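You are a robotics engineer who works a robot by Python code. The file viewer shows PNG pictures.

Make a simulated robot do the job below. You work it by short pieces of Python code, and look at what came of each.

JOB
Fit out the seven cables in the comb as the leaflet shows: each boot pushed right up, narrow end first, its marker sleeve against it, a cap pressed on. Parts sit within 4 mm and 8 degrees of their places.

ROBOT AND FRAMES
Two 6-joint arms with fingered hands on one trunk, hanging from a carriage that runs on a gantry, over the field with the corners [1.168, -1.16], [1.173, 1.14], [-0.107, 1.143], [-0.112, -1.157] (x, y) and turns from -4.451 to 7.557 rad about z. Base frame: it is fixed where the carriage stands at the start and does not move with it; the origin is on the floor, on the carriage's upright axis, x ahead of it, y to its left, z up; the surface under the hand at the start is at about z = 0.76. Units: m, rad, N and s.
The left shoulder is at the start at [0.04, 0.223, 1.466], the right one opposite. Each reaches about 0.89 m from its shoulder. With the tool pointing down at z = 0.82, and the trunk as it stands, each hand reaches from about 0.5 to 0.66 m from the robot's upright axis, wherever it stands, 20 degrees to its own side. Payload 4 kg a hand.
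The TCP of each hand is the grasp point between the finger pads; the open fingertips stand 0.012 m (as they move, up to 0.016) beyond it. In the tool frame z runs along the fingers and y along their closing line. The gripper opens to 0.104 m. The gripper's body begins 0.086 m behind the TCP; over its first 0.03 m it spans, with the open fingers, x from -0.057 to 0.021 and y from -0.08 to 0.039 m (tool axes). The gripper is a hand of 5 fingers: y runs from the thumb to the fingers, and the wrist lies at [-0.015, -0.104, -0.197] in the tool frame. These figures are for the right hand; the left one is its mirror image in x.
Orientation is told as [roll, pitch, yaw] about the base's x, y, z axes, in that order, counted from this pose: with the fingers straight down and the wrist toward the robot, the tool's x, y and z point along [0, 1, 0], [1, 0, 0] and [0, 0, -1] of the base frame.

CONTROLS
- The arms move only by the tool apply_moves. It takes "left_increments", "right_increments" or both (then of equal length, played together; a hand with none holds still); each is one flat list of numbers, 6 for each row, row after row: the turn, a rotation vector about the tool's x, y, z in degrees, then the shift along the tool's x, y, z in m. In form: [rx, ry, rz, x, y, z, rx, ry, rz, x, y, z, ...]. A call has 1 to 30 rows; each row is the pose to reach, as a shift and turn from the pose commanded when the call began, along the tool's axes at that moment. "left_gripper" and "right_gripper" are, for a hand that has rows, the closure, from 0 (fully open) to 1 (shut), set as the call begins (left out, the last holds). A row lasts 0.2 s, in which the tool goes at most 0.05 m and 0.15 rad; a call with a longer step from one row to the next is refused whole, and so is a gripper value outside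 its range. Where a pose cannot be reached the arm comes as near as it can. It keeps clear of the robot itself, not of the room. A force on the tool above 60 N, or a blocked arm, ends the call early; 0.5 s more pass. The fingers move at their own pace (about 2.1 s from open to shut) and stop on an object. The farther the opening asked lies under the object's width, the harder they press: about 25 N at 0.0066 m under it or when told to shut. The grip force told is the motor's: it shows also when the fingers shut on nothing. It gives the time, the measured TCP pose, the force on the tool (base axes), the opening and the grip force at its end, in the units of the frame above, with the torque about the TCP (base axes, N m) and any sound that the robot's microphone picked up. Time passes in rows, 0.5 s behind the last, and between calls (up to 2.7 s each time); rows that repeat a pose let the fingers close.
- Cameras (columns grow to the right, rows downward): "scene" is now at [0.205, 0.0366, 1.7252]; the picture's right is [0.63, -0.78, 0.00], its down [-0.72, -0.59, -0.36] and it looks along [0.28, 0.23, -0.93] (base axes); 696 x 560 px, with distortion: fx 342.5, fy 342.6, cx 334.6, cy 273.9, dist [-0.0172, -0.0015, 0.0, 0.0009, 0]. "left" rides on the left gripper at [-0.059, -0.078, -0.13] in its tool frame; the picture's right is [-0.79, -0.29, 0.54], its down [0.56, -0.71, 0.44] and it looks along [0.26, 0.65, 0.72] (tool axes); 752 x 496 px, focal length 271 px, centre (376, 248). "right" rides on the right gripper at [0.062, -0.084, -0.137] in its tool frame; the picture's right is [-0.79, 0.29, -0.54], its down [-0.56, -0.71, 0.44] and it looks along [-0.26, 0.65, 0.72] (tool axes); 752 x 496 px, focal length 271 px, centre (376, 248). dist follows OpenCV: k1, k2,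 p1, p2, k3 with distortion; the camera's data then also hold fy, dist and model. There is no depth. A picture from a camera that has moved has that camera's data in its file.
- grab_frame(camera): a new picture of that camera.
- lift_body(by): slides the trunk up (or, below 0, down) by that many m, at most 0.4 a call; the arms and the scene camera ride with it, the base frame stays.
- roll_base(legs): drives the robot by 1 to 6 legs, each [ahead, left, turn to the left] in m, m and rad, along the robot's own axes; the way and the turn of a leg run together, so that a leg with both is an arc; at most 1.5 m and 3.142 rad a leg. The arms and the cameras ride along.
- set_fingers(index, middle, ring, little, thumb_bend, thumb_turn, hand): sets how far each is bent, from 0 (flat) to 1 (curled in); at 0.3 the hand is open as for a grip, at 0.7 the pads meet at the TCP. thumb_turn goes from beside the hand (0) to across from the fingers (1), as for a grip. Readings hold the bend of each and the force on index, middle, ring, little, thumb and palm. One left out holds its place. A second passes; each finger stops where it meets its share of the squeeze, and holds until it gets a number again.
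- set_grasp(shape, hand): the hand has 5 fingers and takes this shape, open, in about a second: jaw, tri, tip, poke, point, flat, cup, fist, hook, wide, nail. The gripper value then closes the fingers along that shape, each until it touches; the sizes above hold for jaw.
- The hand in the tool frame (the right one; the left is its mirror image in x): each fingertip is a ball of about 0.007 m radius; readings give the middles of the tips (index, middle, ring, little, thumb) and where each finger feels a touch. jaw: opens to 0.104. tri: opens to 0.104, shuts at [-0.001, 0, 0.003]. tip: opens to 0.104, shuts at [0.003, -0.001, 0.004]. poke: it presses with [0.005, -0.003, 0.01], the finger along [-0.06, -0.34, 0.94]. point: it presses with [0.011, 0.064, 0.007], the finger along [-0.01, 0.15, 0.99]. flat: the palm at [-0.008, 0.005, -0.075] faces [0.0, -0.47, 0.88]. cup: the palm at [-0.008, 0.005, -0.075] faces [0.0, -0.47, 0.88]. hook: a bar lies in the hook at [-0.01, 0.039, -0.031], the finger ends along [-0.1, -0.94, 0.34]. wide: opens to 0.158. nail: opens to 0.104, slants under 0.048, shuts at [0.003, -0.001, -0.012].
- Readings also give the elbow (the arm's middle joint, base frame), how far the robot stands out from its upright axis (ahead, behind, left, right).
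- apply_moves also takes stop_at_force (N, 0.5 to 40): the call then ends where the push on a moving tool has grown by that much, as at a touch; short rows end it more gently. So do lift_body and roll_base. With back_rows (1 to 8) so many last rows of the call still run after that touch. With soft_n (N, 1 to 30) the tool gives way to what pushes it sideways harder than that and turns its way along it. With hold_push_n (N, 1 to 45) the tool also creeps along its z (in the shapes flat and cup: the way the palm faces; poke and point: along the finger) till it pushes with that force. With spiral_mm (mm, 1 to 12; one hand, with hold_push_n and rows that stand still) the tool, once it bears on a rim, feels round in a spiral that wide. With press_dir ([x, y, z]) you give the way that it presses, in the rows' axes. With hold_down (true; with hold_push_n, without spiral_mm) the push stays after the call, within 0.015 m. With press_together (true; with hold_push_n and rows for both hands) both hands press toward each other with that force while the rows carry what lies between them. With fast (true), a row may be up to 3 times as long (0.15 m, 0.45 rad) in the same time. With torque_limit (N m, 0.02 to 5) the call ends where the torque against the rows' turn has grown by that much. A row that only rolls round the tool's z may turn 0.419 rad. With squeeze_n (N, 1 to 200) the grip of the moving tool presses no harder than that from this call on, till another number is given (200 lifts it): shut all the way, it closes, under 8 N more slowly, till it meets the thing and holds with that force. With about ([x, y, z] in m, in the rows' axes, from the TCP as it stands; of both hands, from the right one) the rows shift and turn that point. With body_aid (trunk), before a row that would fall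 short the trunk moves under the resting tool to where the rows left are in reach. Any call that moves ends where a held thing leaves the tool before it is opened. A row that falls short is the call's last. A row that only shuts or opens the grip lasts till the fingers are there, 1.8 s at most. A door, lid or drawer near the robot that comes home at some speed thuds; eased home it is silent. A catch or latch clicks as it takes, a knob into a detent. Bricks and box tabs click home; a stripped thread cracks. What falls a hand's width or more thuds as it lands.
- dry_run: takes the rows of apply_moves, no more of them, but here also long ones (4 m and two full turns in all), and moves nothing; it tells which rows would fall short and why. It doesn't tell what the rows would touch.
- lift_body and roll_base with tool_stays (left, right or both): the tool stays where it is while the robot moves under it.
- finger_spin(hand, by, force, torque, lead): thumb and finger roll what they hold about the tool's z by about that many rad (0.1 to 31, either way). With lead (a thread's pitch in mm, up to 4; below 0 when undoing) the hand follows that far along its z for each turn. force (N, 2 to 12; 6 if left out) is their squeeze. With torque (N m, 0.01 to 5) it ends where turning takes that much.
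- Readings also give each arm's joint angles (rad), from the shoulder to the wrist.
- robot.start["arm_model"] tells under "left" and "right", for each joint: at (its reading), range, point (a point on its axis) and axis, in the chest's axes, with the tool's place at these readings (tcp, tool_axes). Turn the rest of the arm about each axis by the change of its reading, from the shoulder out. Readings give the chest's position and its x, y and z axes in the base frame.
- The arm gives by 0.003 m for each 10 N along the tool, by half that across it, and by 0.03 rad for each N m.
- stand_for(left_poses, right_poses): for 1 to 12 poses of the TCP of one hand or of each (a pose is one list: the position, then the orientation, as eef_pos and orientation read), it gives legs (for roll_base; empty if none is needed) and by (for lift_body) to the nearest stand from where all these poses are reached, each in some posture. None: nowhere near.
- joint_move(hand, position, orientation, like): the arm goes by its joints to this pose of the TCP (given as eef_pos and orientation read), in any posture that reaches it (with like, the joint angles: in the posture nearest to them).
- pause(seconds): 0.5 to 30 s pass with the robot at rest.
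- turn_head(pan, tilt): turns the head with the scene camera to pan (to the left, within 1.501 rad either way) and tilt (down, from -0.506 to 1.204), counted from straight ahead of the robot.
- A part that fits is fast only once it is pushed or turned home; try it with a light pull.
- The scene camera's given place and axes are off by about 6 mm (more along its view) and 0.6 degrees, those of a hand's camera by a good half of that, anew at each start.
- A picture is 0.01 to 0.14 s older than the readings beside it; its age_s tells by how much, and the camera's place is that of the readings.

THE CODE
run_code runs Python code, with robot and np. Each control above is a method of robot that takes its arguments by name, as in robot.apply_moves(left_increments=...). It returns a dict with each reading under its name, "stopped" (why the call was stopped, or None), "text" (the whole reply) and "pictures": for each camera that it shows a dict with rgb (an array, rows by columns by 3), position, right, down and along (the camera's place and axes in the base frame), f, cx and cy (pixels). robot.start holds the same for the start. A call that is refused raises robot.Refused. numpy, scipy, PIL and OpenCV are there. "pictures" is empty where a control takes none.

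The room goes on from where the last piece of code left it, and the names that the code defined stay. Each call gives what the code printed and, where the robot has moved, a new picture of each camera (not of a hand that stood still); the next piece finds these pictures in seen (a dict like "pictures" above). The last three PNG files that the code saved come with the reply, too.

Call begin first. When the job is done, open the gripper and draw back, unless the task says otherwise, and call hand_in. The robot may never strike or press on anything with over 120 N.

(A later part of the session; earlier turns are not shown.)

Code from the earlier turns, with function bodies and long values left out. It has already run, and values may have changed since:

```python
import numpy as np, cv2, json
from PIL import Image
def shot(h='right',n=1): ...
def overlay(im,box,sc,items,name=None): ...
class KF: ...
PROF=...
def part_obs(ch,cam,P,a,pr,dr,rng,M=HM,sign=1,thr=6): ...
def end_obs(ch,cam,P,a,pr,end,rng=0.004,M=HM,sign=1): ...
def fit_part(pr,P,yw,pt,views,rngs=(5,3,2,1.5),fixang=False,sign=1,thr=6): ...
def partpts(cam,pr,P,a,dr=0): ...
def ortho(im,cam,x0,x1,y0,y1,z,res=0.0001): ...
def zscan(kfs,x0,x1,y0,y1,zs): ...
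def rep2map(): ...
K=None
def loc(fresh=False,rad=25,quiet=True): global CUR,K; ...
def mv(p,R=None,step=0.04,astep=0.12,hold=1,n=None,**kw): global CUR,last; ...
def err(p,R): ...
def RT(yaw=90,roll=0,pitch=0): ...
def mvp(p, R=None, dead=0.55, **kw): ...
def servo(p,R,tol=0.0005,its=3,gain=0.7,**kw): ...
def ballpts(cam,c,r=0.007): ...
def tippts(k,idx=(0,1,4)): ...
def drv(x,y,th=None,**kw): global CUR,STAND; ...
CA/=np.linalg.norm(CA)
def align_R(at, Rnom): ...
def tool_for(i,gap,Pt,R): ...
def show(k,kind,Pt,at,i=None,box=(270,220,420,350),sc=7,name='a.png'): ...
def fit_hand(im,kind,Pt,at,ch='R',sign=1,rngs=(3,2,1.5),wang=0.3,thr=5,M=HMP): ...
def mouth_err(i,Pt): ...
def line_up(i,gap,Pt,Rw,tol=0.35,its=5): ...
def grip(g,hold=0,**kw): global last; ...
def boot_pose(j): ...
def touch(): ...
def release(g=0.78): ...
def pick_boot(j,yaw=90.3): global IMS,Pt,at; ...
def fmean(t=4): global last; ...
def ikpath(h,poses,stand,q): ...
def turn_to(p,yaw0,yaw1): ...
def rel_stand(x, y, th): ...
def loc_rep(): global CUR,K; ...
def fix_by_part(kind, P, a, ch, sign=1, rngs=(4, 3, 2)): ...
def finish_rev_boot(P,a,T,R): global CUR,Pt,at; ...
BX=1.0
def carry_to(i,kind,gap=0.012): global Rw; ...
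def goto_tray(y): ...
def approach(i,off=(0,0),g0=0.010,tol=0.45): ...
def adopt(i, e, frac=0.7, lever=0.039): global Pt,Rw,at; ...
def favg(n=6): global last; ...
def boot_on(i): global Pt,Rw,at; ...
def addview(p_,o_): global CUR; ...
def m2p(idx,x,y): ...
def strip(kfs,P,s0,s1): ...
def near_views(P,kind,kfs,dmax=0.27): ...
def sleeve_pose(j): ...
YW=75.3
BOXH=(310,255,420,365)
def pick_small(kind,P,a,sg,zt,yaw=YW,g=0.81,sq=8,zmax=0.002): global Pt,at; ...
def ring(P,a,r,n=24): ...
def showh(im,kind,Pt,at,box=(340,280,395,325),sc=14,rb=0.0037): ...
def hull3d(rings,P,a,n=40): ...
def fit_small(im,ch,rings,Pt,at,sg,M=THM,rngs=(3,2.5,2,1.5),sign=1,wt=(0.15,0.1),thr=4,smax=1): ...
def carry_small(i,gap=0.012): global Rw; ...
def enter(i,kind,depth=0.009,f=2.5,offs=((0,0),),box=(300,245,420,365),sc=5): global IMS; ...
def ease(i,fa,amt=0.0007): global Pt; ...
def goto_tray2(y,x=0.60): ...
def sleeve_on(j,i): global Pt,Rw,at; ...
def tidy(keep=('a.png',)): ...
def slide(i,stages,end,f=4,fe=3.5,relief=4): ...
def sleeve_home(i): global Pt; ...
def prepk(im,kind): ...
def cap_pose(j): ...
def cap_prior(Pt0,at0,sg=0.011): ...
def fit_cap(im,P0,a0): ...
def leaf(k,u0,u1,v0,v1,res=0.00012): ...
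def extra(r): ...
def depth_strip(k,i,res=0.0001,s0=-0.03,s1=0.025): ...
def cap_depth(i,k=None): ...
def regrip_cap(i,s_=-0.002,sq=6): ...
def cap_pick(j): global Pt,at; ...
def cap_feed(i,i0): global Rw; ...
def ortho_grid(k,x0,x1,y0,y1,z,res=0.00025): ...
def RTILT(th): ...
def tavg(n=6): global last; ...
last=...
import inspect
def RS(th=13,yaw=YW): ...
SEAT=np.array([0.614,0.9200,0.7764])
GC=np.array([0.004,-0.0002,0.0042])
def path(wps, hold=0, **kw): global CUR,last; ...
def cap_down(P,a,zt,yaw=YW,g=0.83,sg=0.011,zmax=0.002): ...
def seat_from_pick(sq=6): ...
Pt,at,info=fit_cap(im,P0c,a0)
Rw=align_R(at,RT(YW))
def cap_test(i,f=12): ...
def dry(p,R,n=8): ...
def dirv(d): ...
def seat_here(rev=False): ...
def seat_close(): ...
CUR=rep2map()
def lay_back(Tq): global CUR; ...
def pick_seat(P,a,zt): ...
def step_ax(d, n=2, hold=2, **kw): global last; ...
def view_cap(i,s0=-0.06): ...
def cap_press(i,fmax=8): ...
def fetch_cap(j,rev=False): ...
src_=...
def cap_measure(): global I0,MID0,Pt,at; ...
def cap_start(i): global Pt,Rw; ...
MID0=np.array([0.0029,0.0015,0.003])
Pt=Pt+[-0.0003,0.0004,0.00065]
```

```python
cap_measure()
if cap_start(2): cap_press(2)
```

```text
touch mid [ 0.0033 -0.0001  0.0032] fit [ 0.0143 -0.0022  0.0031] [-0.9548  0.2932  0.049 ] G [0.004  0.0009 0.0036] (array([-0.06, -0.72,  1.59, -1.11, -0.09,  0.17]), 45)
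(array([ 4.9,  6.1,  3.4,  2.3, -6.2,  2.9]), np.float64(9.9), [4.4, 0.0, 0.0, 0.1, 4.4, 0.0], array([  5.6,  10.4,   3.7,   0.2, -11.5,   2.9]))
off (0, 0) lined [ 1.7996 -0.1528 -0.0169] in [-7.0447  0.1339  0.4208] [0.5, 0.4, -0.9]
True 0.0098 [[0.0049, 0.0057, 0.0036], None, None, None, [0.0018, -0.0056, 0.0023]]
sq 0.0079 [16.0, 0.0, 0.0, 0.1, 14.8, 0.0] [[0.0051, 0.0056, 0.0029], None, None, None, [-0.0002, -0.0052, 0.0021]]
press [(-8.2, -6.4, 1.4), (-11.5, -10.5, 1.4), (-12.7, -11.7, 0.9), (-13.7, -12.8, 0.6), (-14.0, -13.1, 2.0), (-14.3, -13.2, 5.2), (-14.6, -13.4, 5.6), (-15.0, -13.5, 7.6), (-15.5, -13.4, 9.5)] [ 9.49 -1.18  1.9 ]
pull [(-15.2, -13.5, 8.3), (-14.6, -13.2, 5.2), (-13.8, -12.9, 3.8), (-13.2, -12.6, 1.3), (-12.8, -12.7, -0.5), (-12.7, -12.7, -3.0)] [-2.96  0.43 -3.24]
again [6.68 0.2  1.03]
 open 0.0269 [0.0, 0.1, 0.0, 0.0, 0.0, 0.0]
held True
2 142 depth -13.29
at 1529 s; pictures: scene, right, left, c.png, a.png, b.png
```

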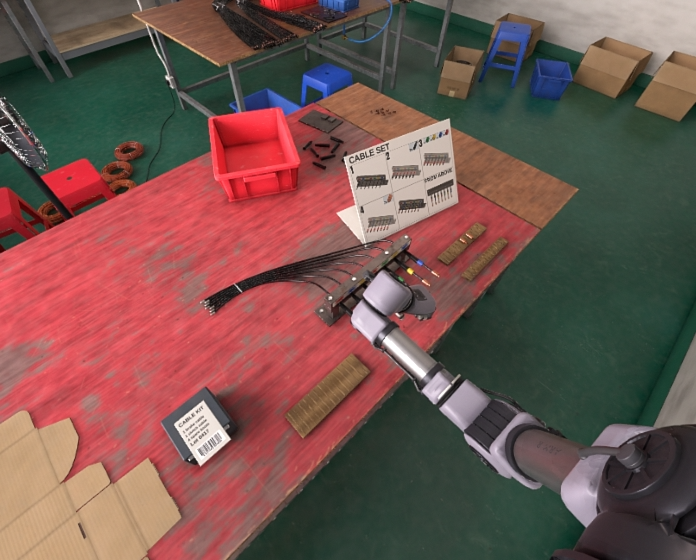

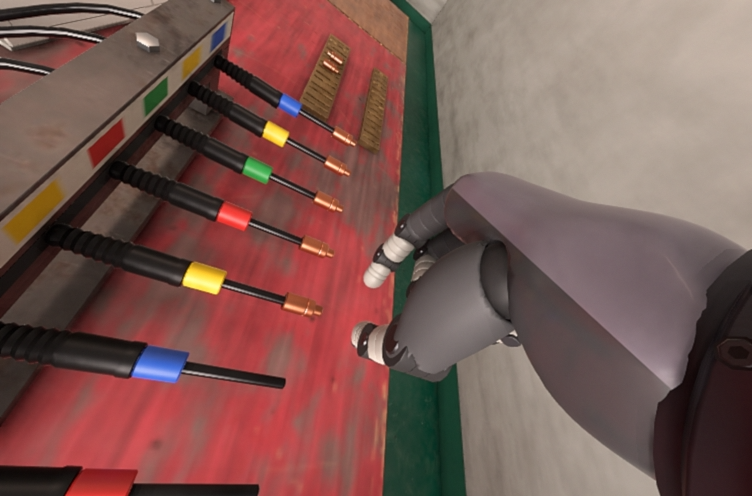

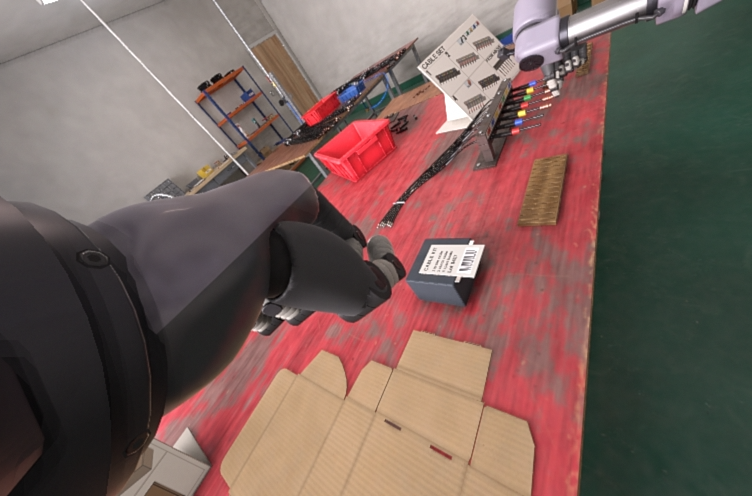

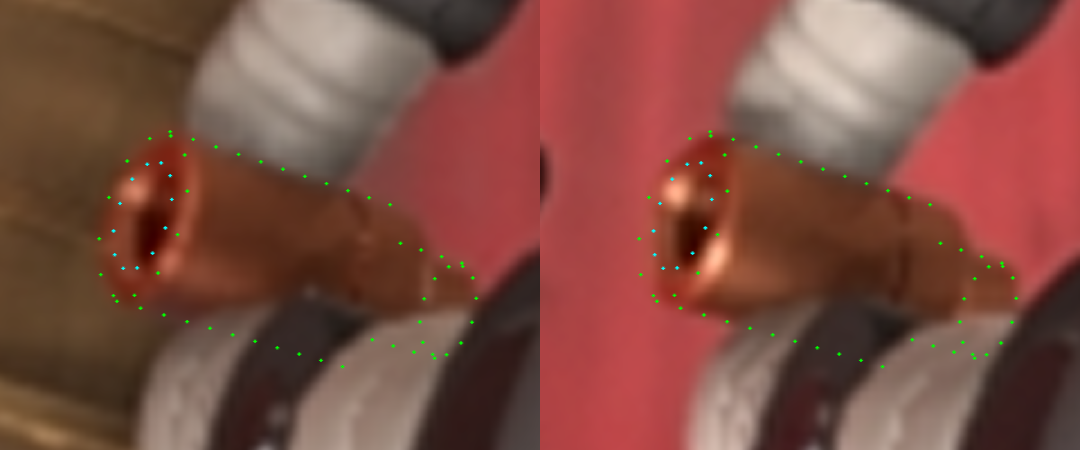

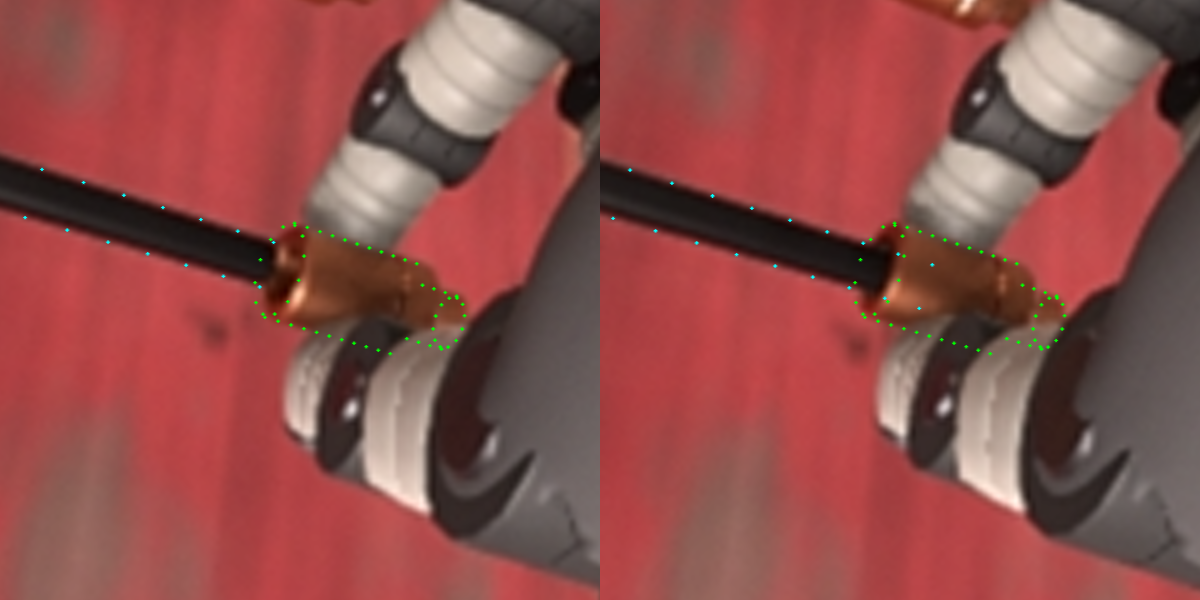

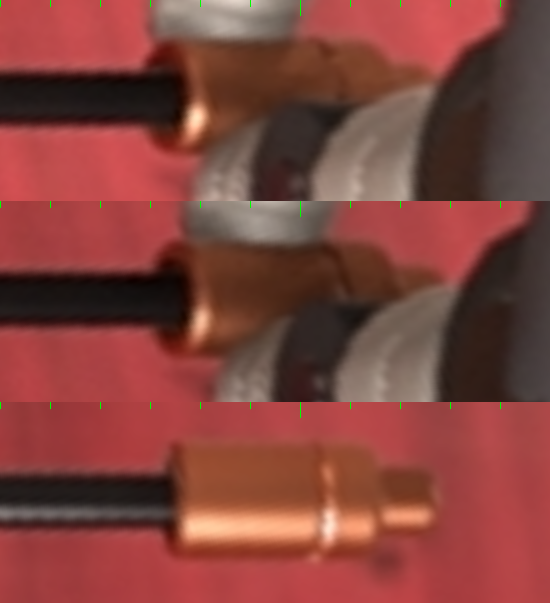

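```python
fetch_cap(3);seat_close();robot.pause(seconds=3);cap_measure()
```

```text
above (array([-0.4013, -0.0129, -0.0935]), array([-0.0478,  0.0084, -0.1221])) 0.0156 123
STOPPED: stopped in row 11 (right hand): the force on the tool changed by as much as was asked; the commanded pose now lies on the row's line, as far along as the tool got
down [ 0.1786 -1.1238  0.5699] [0.4, 0.1, 0.0, 0.0, 0.1, 0.0] [[0.0109, 0.0157, 0.0133], None, None, None, None]
picked 0.0038 [[0.0049, 0.0052, 0.0063], None, None, None, [0.0016, -0.0054, 0.0044]]
STOPPED stopped in row 4 (right hand): the held thing left the tool; the commanded pose is now the measured one
w 0.0 None (array([0.9733, 0.4726, 3.7487]), array([ 0.1476,  0.2227, -0.013 ])) 80
Traceback (most recent call last):
  File "code132", line 1, in <module>
    fetch_cap(3);seat_close();robot.pause(seconds=3);cap_measure()
    ~~~~~~~~~^^^
  File "code128", line 29, in fetch_cap
    seat_here(rev)
    ~~~~~~~~~^^^^^
AssertionError: lost
at 1545 s; pictures: scene, right, left, b.png
```

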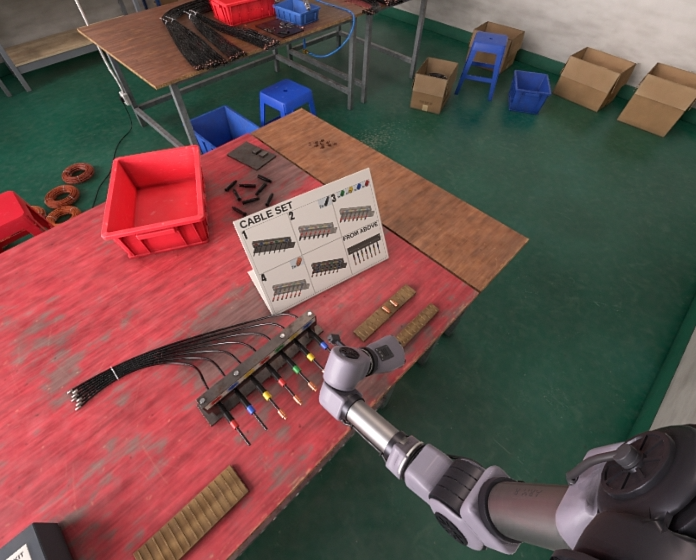

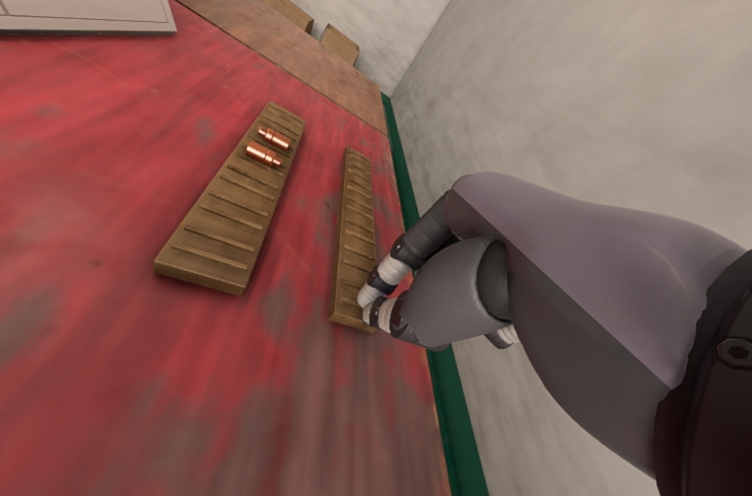

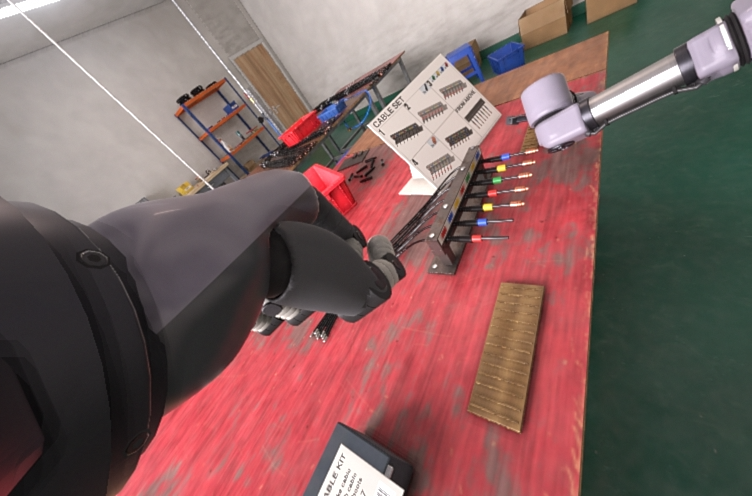

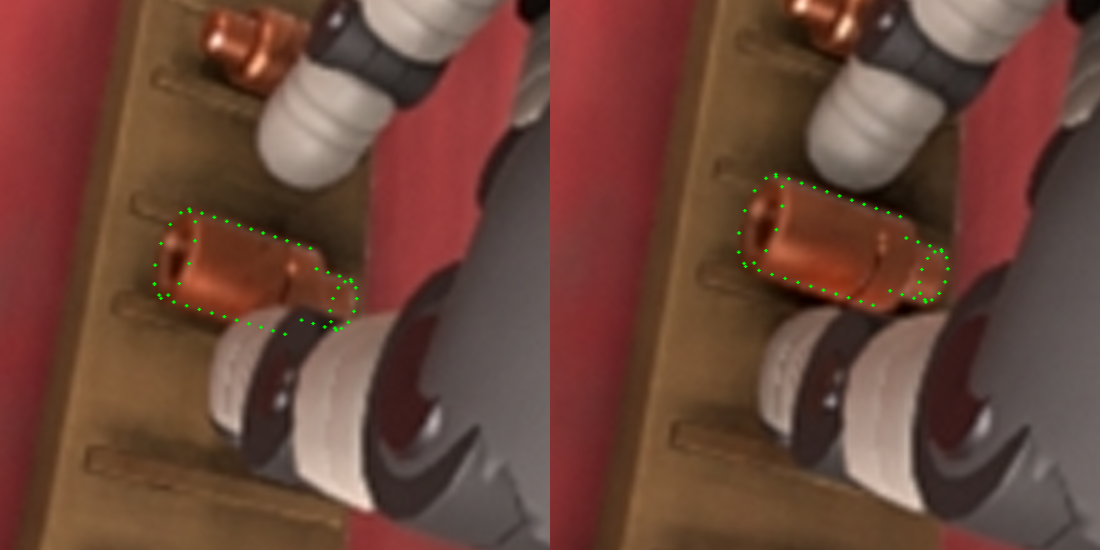

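```python
mv(CUR[0]+[0,0,0.03],step=0.01,right_gripper=0.83,hold=0)
mv([0.555,1.035,0.825],RT(YW),step=0.03);loc();K.im=shot(n=3)['rgb'];print(K.n,cap_pose(3),cap_pose(4))
Image.fromarray(ortho_grid(K,0.495,0.555,1.01,1.09,0.7774,res=0.0001)).save('a.png');tidy()
```

```text
173 (array([0.5111, 1.0319, 0.7774]), array([ 1.    ,  0.0046, -0.0003])) (array([0.5367, 1.0658, 0.7775]), array([-1.    , -0.0046,  0.0003]))
at 1548 s; pictures: scene, right, a.png
```

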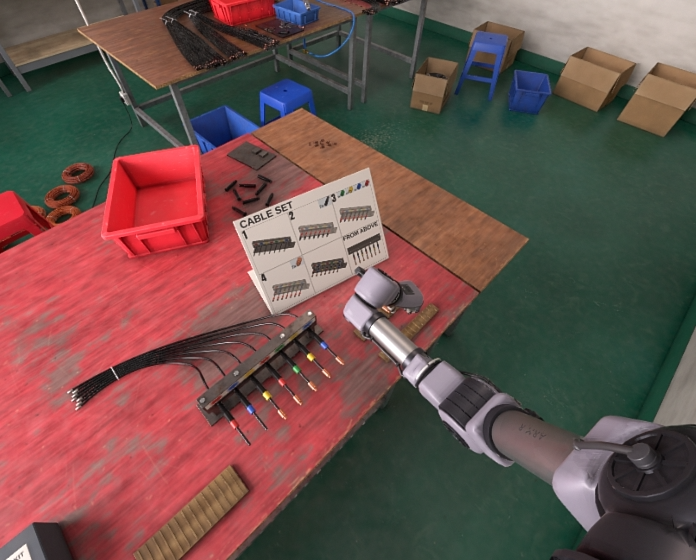

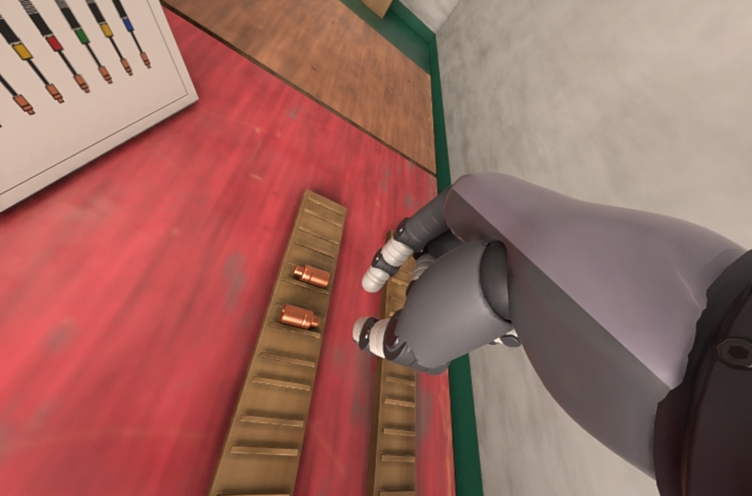

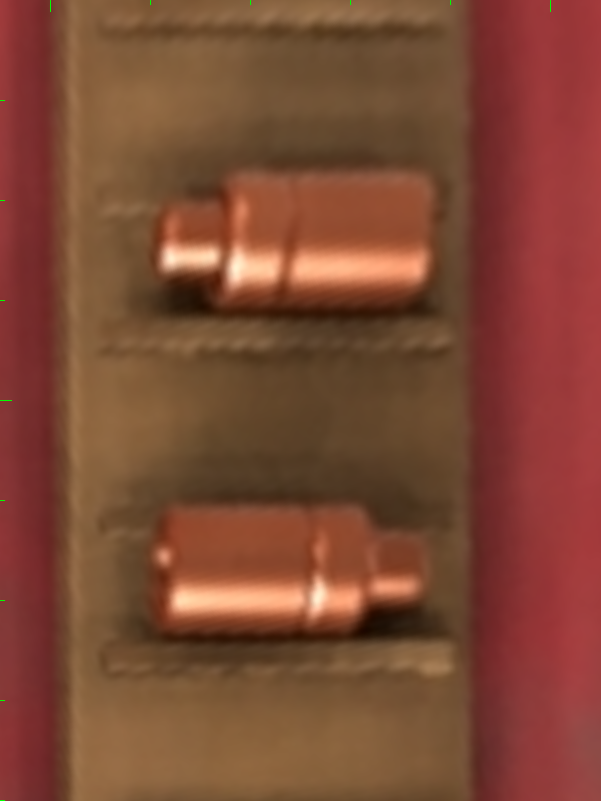

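```python
def tz():
    tv=tavg(2)[0];return None if tv is None else (tv[2]+tv[5])/2
def pick2(P,a,zt,sg=0.011):
    cap_down(P,a,zt,sg=sg)
    for t_ in range(3):
        mv(CUR[0]-[0,0,0.0009],n=1,hold=2);print(' pre',last['right_ft_force'],last['right_finger forces'])
        grip(1.0,hold=3,squeeze_n=5);z=tz();print('picked',last['right_gripper_width'],z,touch(),last.get('right_mean force'))
        if z is not None and z<5.1: return
        grip(0.83,hold=2);loc()
    raise Exception('shallow')
def to_seat(rev=False):
    p=CUR[0].copy();path([(p+[0,0,0.006],CUR[1],2),(np.array([p[0],p[1],0.802]),CUR[1],2),(np.array([0.585,0.935,0.80]),CUR[1],5)])
    assert not last['stopped'];seat_here(rev)
pick2(np.array([0.5111,1.0333,0.7774]),CA.copy(),0.7840);to_seat();seat_close();robot.pause(seconds=3);cap_measure()
```

```text
above (array([ 0.4094, -0.0424,  0.2679]), array([ 0.0694, -0.0255, -0.0474])) 0.0181 120
STOPPED: stopped in row 13 (right hand): the force on the tool changed by as much as was asked; the commanded pose now lies on the row's line, as far along as the tool got
down [-0.5685  0.3085 -0.5062] [0.0, 0.0, 0.0, 0.1, 0.9, 0.0] [None, None, None, None, [0.0025, -0.0199, 0.0121]]
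 pre [0.5, -0.4, 3.4] [0.2, 0.1, 0.0, 0.1, 2.7, 0.0]
picked 0.0043 6.3 [[0.0058, 0.005, 0.0061], None, None, None, [0.0014, -0.0069, 0.0068]] [-0.4, -0.81, 3.88]
 pre [0.8, -0.2, 5.1] [1.1, 0.0, 0.1, 0.0, 3.1, 0.1]
picked 0.0099 6.0 [[0.0049, 0.0041, 0.0049], None, None, None, [0.0019, -0.0102, 0.0067]] [-0.04, -0.68, 4.29]
 pre [-0.6, -0.7, 6.3] [0.6, 0.1, 0.0, 0.1, 6.1, 0.1]
picked 0.0053 6.8999999999999995 [[0.0049, 0.0053, 0.0048], None, None, None, [0.0016, -0.0114, 0.009]] [-1.12, -3.15, 7.89]
Traceback (most recent call last):
  File "code134", line 14, in <module>
    pick2(np.array([0.5111,1.0333,0.7774]),CA.copy(),0.7840);to_seat();seat_close();robot.pause(seconds=3);cap_measure()
    ~~~~~^^^^^^^^^^^^^^^^^^^^^^^^^^^^^^^^^^^^^^^^^^^^^^^^^^^
  File "code134", line 10, in pick2
    raise Exception('shallow')
Exception: shallow
at 1569 s; pictures: scene, right, b.png
```

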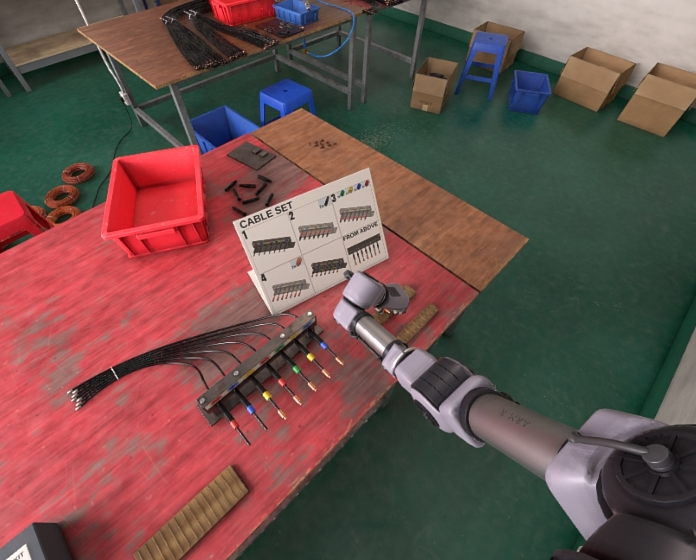

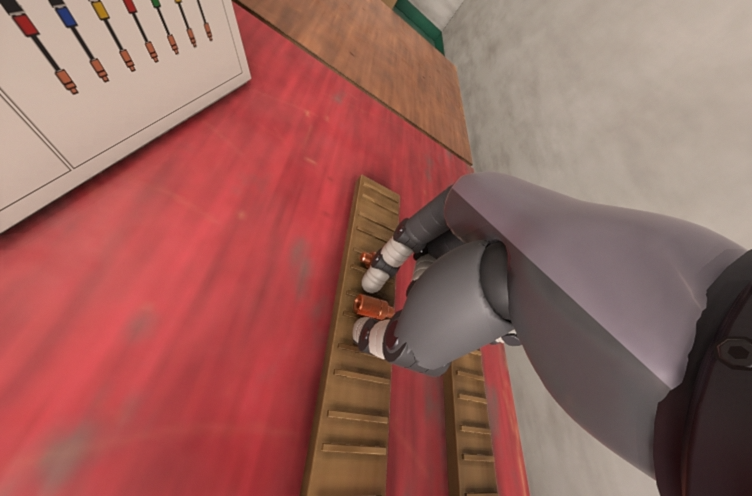

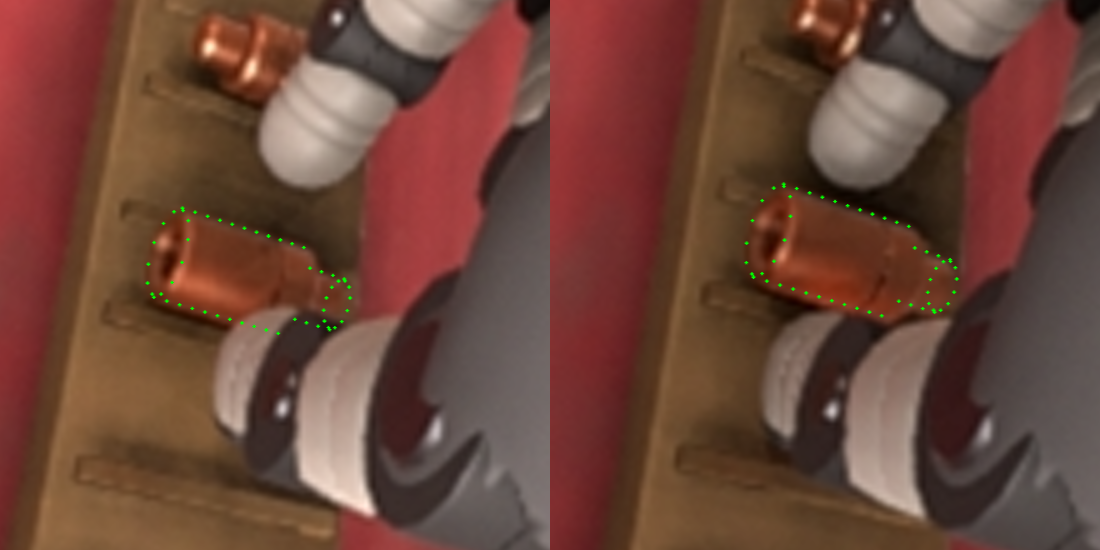

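```python
def close_check():
    for t_ in range(3):
        grip(1.0,hold=3,squeeze_n=5);mv(CUR[0]+[0,0,0.004],n=2,hold=0);z=tz();print('picked',last['right_gripper_width'],z,touch())
        if z is not None and z<5.3: return
        mv(CUR[0]-[0,0,0.003],n=2,hold=0);grip(0.83,hold=2);loc()
        mv(CUR[0]-[0,0,0.003],step=0.0006,stop_at_force=2.2);loc();print(' again',CUR[0],last['right_finger forces'])
    raise Exception('shallow')
for t_ in range(5):
    f=favg(2);print(f,last['right_finger forces'])
    if f[2]<2.6: break
    mv(CUR[0]+[0,0,0.0007],n=1,hold=1)
loc();print(CUR[0])
close_check();to_seat();seat_close();robot.pause(seconds=3);cap_measure()
```

```text
[-0.3 -1.   0.2] [0.0, 0.0, 0.0, 0.1, 0.1, 0.1]
[0.5234 1.0314 0.7835]
picked 0.0071 4.949999999999999 [[0.0047, 0.0035, 0.0039], None, None, None, [0.0016, -0.0074, 0.0055]]
w 0.0062 [[0.0043, 0.0039, 0.0059], None, None, None, [0.0012, -0.0056, 0.0043]] (array([0.7596, 1.5906, 2.146 ]), array([ 0.0869, -0.6427, -0.1111])) 81
STOPPED: stopped in row 4 (right hand): the force on the tool changed by as much as was asked; the commanded pose now lies on the row's line, as far along as the tool got
set 0.0062 [[0.0055, 0.0041, 0.0068], None, None, None, [0.001, -0.0064, 0.0054]] [0.4, 0.3, 1.5]
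open [0.4757 0.0757 0.4791] 0.0122 [0.0, 0.0, 0.0, 0.0, 0.0, 0.1]
low [-0.0868  0.3636  1.073 ] [0.1, 0.1, 0.0, 0.1, 0.1, 0.0] None
low [ 0.1972  0.2527 -0.6204]
0.0085 [[0.0057, 0.0076, 0.0067], None, None, None, [0.0009, -0.006, 0.0028]] [7.2, 0.0, 0.0, 0.0, 4.7, 0.1]
(array([ 5. ,  5. ,  4.1,  1.7, -5.9,  3.2]), np.float64(7.9), [5.3, 0.1, 0.0, 0.0, 5.3, 0.1], array([  5.8,  10.2,   4.7,   0.1, -11.9,   3.1]))

Python died in this piece (out of memory, or a crash in a library). The names are as they were before it; the robot is as its last call left it.
at 1593 s; pictures: scene, right, a.png
```

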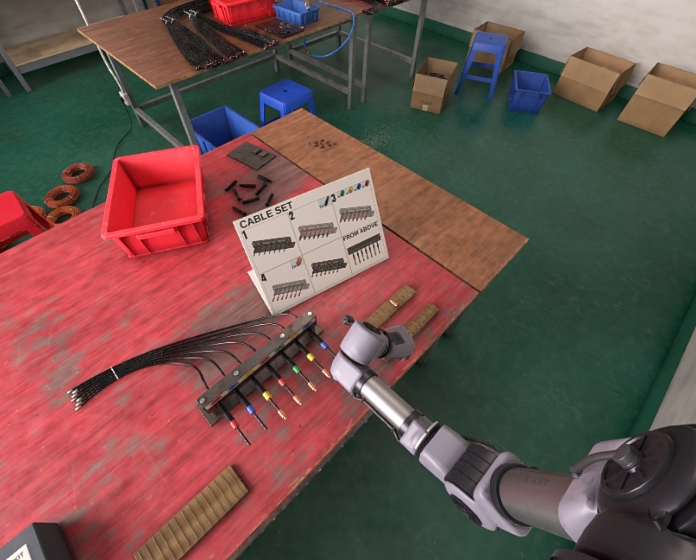

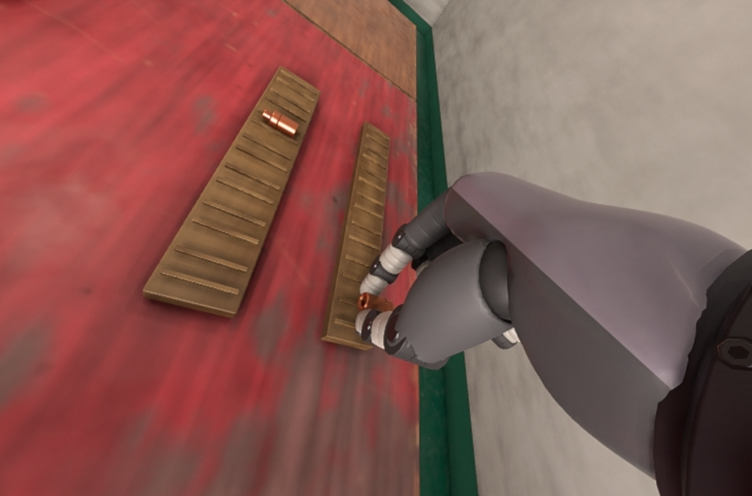

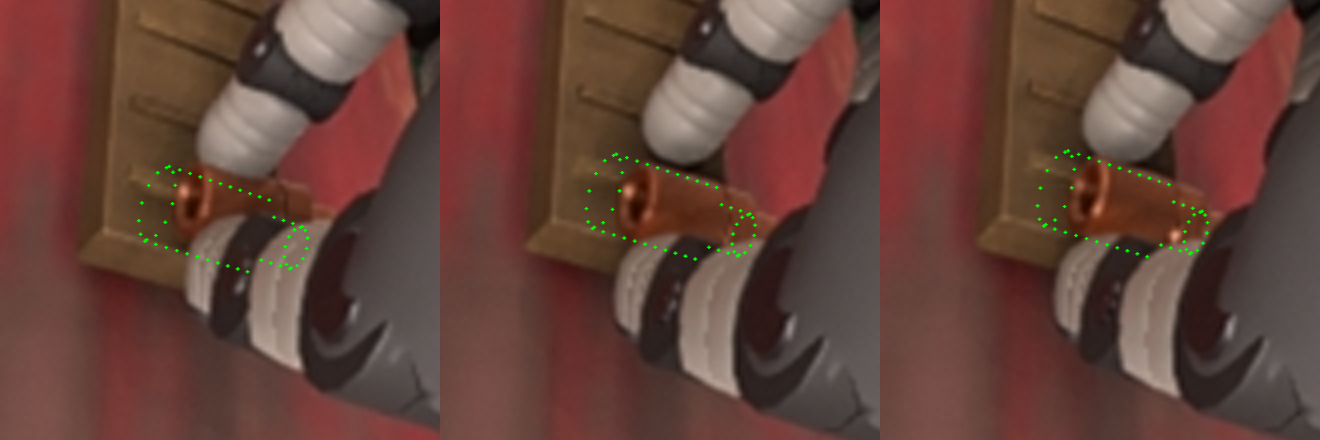

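```python
import resource,gc,sys
print(resource.getrusage(resource.RUSAGE_SELF).ru_maxrss/1e3,'MB')
last=robot.pause(seconds=0.5);CUR=rep2map();loc();print(CUR[0],K.n,last['right_gripper_width'],touch())
def szof(v,d=0):
    if isinstance(v,np.ndarray): return v.nbytes
    if d>3: return 0
    if isinstance(v,dict): return sum(szof(x,d+1) for x in list(v.values())[:3000])
    if isinstance(v,(list,tuple)): return sum(szof(x,d+1) for x in v[:3000])
    if isinstance(v,KF): return szof(v.__dict__,d+1)
    return 0
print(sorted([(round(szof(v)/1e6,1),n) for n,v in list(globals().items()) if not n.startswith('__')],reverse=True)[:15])
Image.fromarray(overlay(K.im,(340,275,400,325),10,[])).save('a.png');tidy()
```

```text
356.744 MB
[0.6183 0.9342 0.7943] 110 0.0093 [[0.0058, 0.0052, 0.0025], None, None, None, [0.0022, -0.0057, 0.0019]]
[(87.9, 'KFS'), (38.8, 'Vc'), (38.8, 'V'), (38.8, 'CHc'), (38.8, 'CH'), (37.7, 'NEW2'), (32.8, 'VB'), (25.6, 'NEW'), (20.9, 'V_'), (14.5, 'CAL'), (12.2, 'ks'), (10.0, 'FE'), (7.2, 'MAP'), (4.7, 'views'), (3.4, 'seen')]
at 1593 s; pictures: scene, a.png
```

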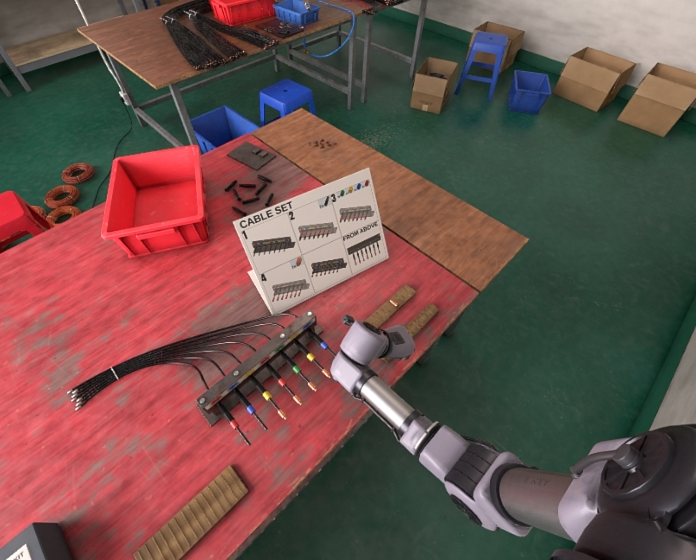

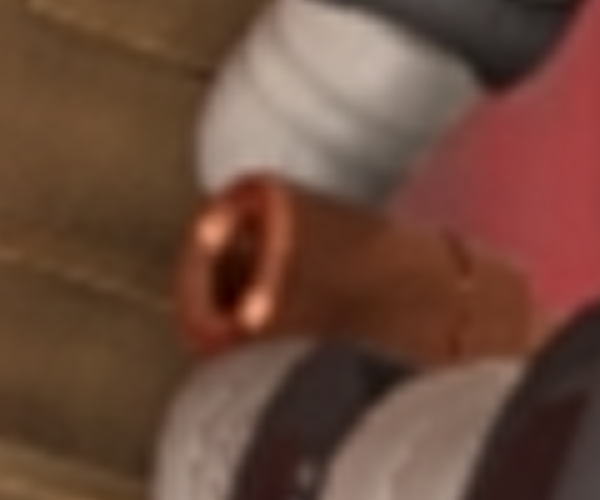

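```python
def close_check():
    for t_ in range(3):
        grip(1.0,hold=3,squeeze_n=5);mv(CUR[0]+[0,0,0.004],n=2,hold=0);z=tz();print('picked',last['right_gripper_width'],z,touch())
        if z is not None and z<5.3: return
        mv(CUR[0]-[0,0,0.003],n=2,hold=0);grip(0.83,hold=2);loc()
        mv(CUR[0]-[0,0,0.003],step=0.0006,stop_at_force=2.2);loc();print(' again',CUR[0],last['right_finger forces'])
    raise Exception('shallow')
Rs_=RS();Ts=SEAT-Rs_@GC
ov=lambda:overlay(K.im,BOXH,4,[(partpts(K.cam,PROF['cap'],SEAT-CA*0.0105,CA),(0,255,0))])
mv(Ts+[-0.0055,0,0.005],Rs_,step=0.005,astep=0.06);loc();ii=[ov()]
mvp(Ts+[-0.0055,0,0.0],Rs_,step=0.001,stop_at_force=2.2);grip(0.86,hold=1);loc();ii.append(ov());print(err(Ts,Rs_)[0],last['right_finger forces'],last['right_gripper_width'])
mvp(Ts+[0,0,0.0008],Rs_,step=0.0012,stop_at_force=2.2);loc();ii.append(ov());print(err(Ts,Rs_)[0],last['right_finger forces'])
Image.fromarray(np.hstack(ii)).save('a.png');tidy()
```

```text
[-5.1465 -1.4658 -0.4475] [0.0, 0.0, 0.1, 0.1, 0.0, 0.0] 0.013
[0.1464 0.6328 0.2958] [0.0, 0.1, 0.0, 0.1, 0.0, 0.0]
at 1599 s; pictures: scene, right, a.png
```

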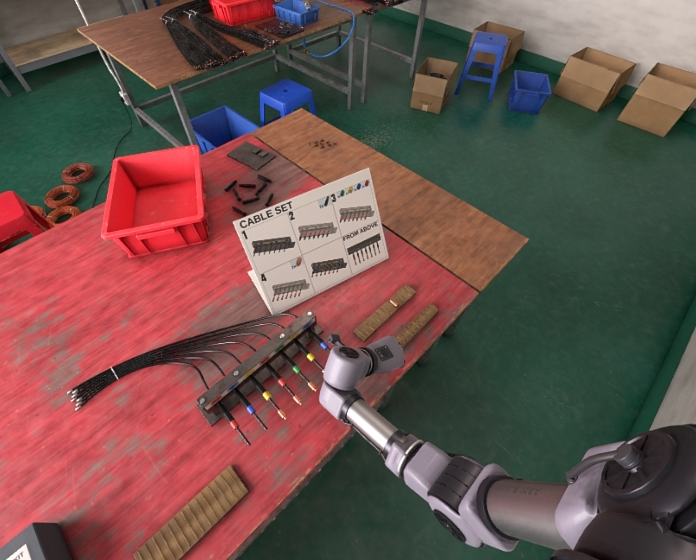

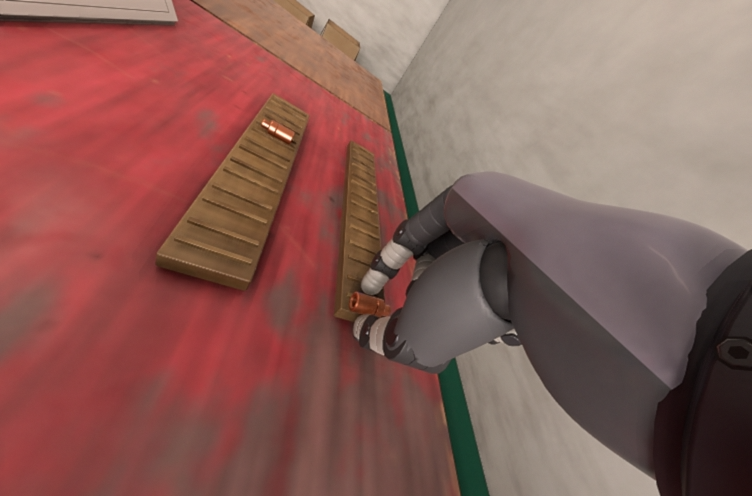

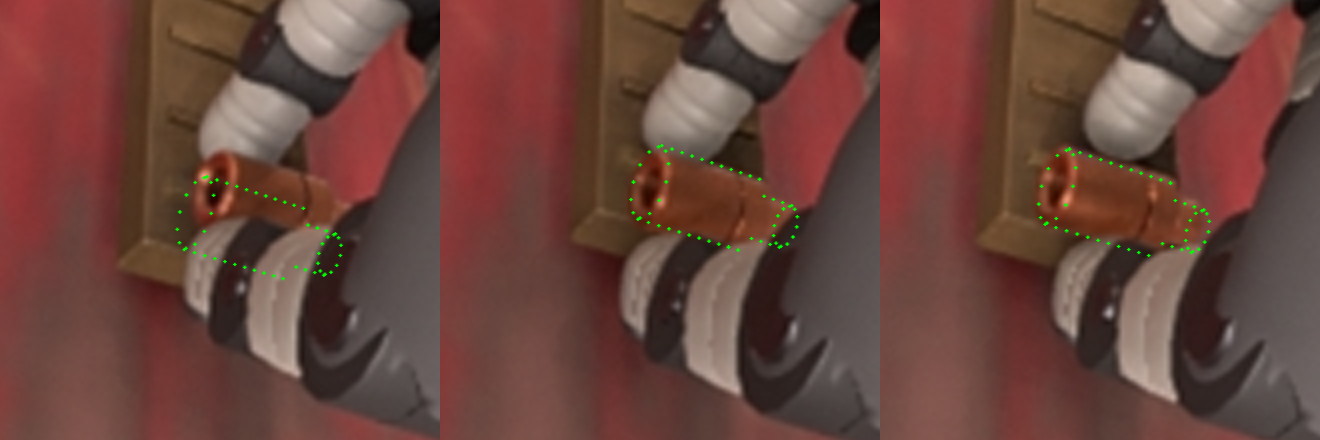

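```python
seat_close();last=robot.pause(seconds=3)
Image.fromarray(overlay(shot(n=2)['rgb'],(340,275,400,325),10,[])).save('a.png');tidy()
```

```text
0.0079 [[0.0045, 0.005, 0.0038], None, None, None, [0.0004, -0.0069, 0.0041]] [5.3, 0.0, 0.1, 0.1, 5.2, 0.1]
(array([ 4.6,  4.2,  4. ,  1.4, -6.7,  3.2]), np.float64(7.3), [5.1, 0.0, 0.0, 0.1, 5.0, 0.0], array([  7. ,   9.3,   4.5,   0.1, -12.4,   3.2]))
at 1607 s; pictures: scene, right, a.png
```

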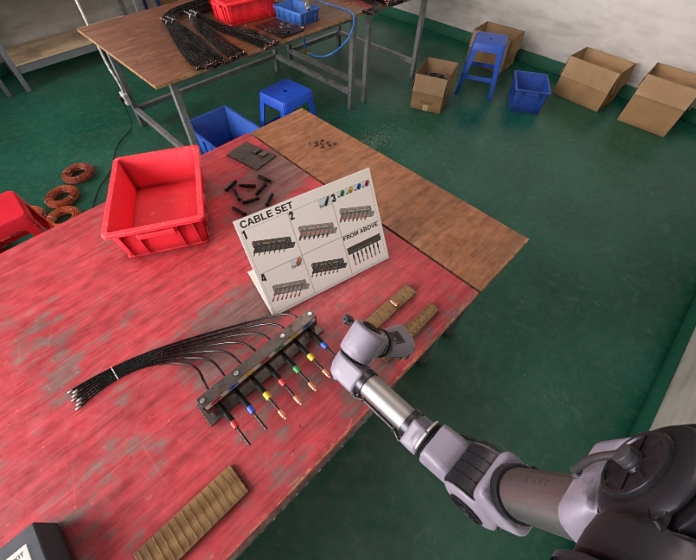

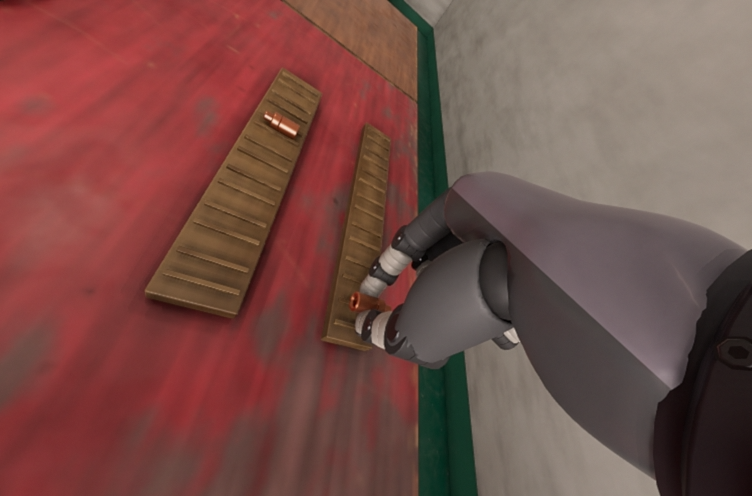

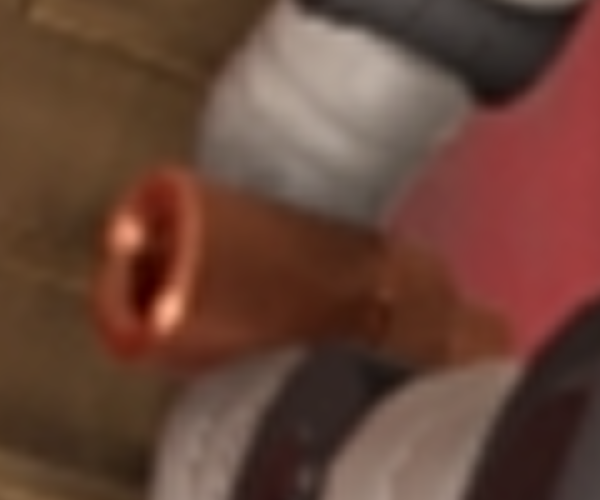

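```python
cap_measure();tidy(('c.png',))
```

```text
touch mid [ 0.0036 -0.0017  0.0036] fit [ 0.0149 -0.004   0.0035] [-0.9502  0.3095  0.0362] G [ 0.004  -0.0005  0.0039] (array([-0.34, -1.36,  0.4 , -0.84, -0.11,  0.15]), 46)
at 1609 s; pictures: scene, c.png
```

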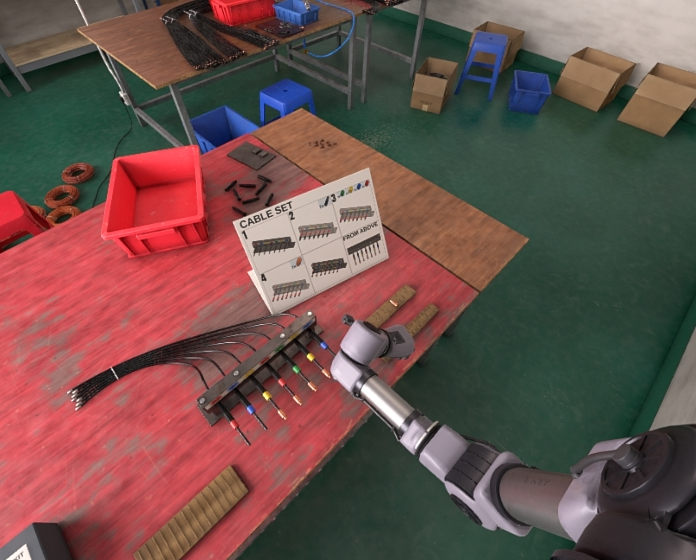

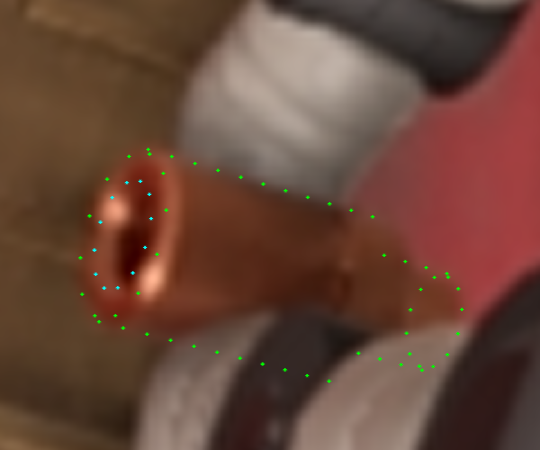

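```python
if cap_start(1): cap_press(1)
```

```text
(array([ 5.3,  4.1,  4.1,  1.1, -6.8,  2.9]), np.float64(6.7), [5.0, 0.0, 0.1, 0.0, 5.1, 0.1], array([  7. ,   9.3,   4.5,   0.1, -12.4,   3.2]))
off (0, 0) lined [ 1.8894 -0.5095  0.2628] in [-7.6895 -0.0106  0.1743] [1.1, 0.8, -0.4]
True 0.0073 [[0.0046, 0.0048, 0.0044], None, None, None, [0.0013, -0.0071, 0.0031]]
sq 0.0065 [18.0, 0.1, 0.0, 0.1, 16.0, 0.1] [[0.0045, 0.0053, 0.0031], None, None, None, [-0.0005, -0.0062, 0.0033]]
press [(-9.4, -7.7, 1.2), (-11.5, -10.2, 0.6), (-13.1, -12.3, 0.5), (-14.1, -13.0, 1.4), (-14.5, -12.9, 3.6), (-14.6, -13.1, 3.7), (-14.9, -13.1, 5.8), (-15.3, -13.0, 8.3)] [8.28 0.99 1.2 ]
pull [(-15.0, -13.2, 6.9), (-14.2, -13.1, 4.5), (-13.3, -12.7, 2.1), (-13.2, -13.0, -0.6), (-13.1, -12.8, -1.8), (-12.6, -12.8, -3.4)] [-3.43  2.42 -2.  ]
again [7.89 0.97 1.37]
 open 0.0236 [0.1, 0.0, 0.0, 0.1, 0.0, 0.1]
held True
1 115 depth -13.22
at 1654 s; pictures: scene, right, left, c.png, a.png, b.png
```

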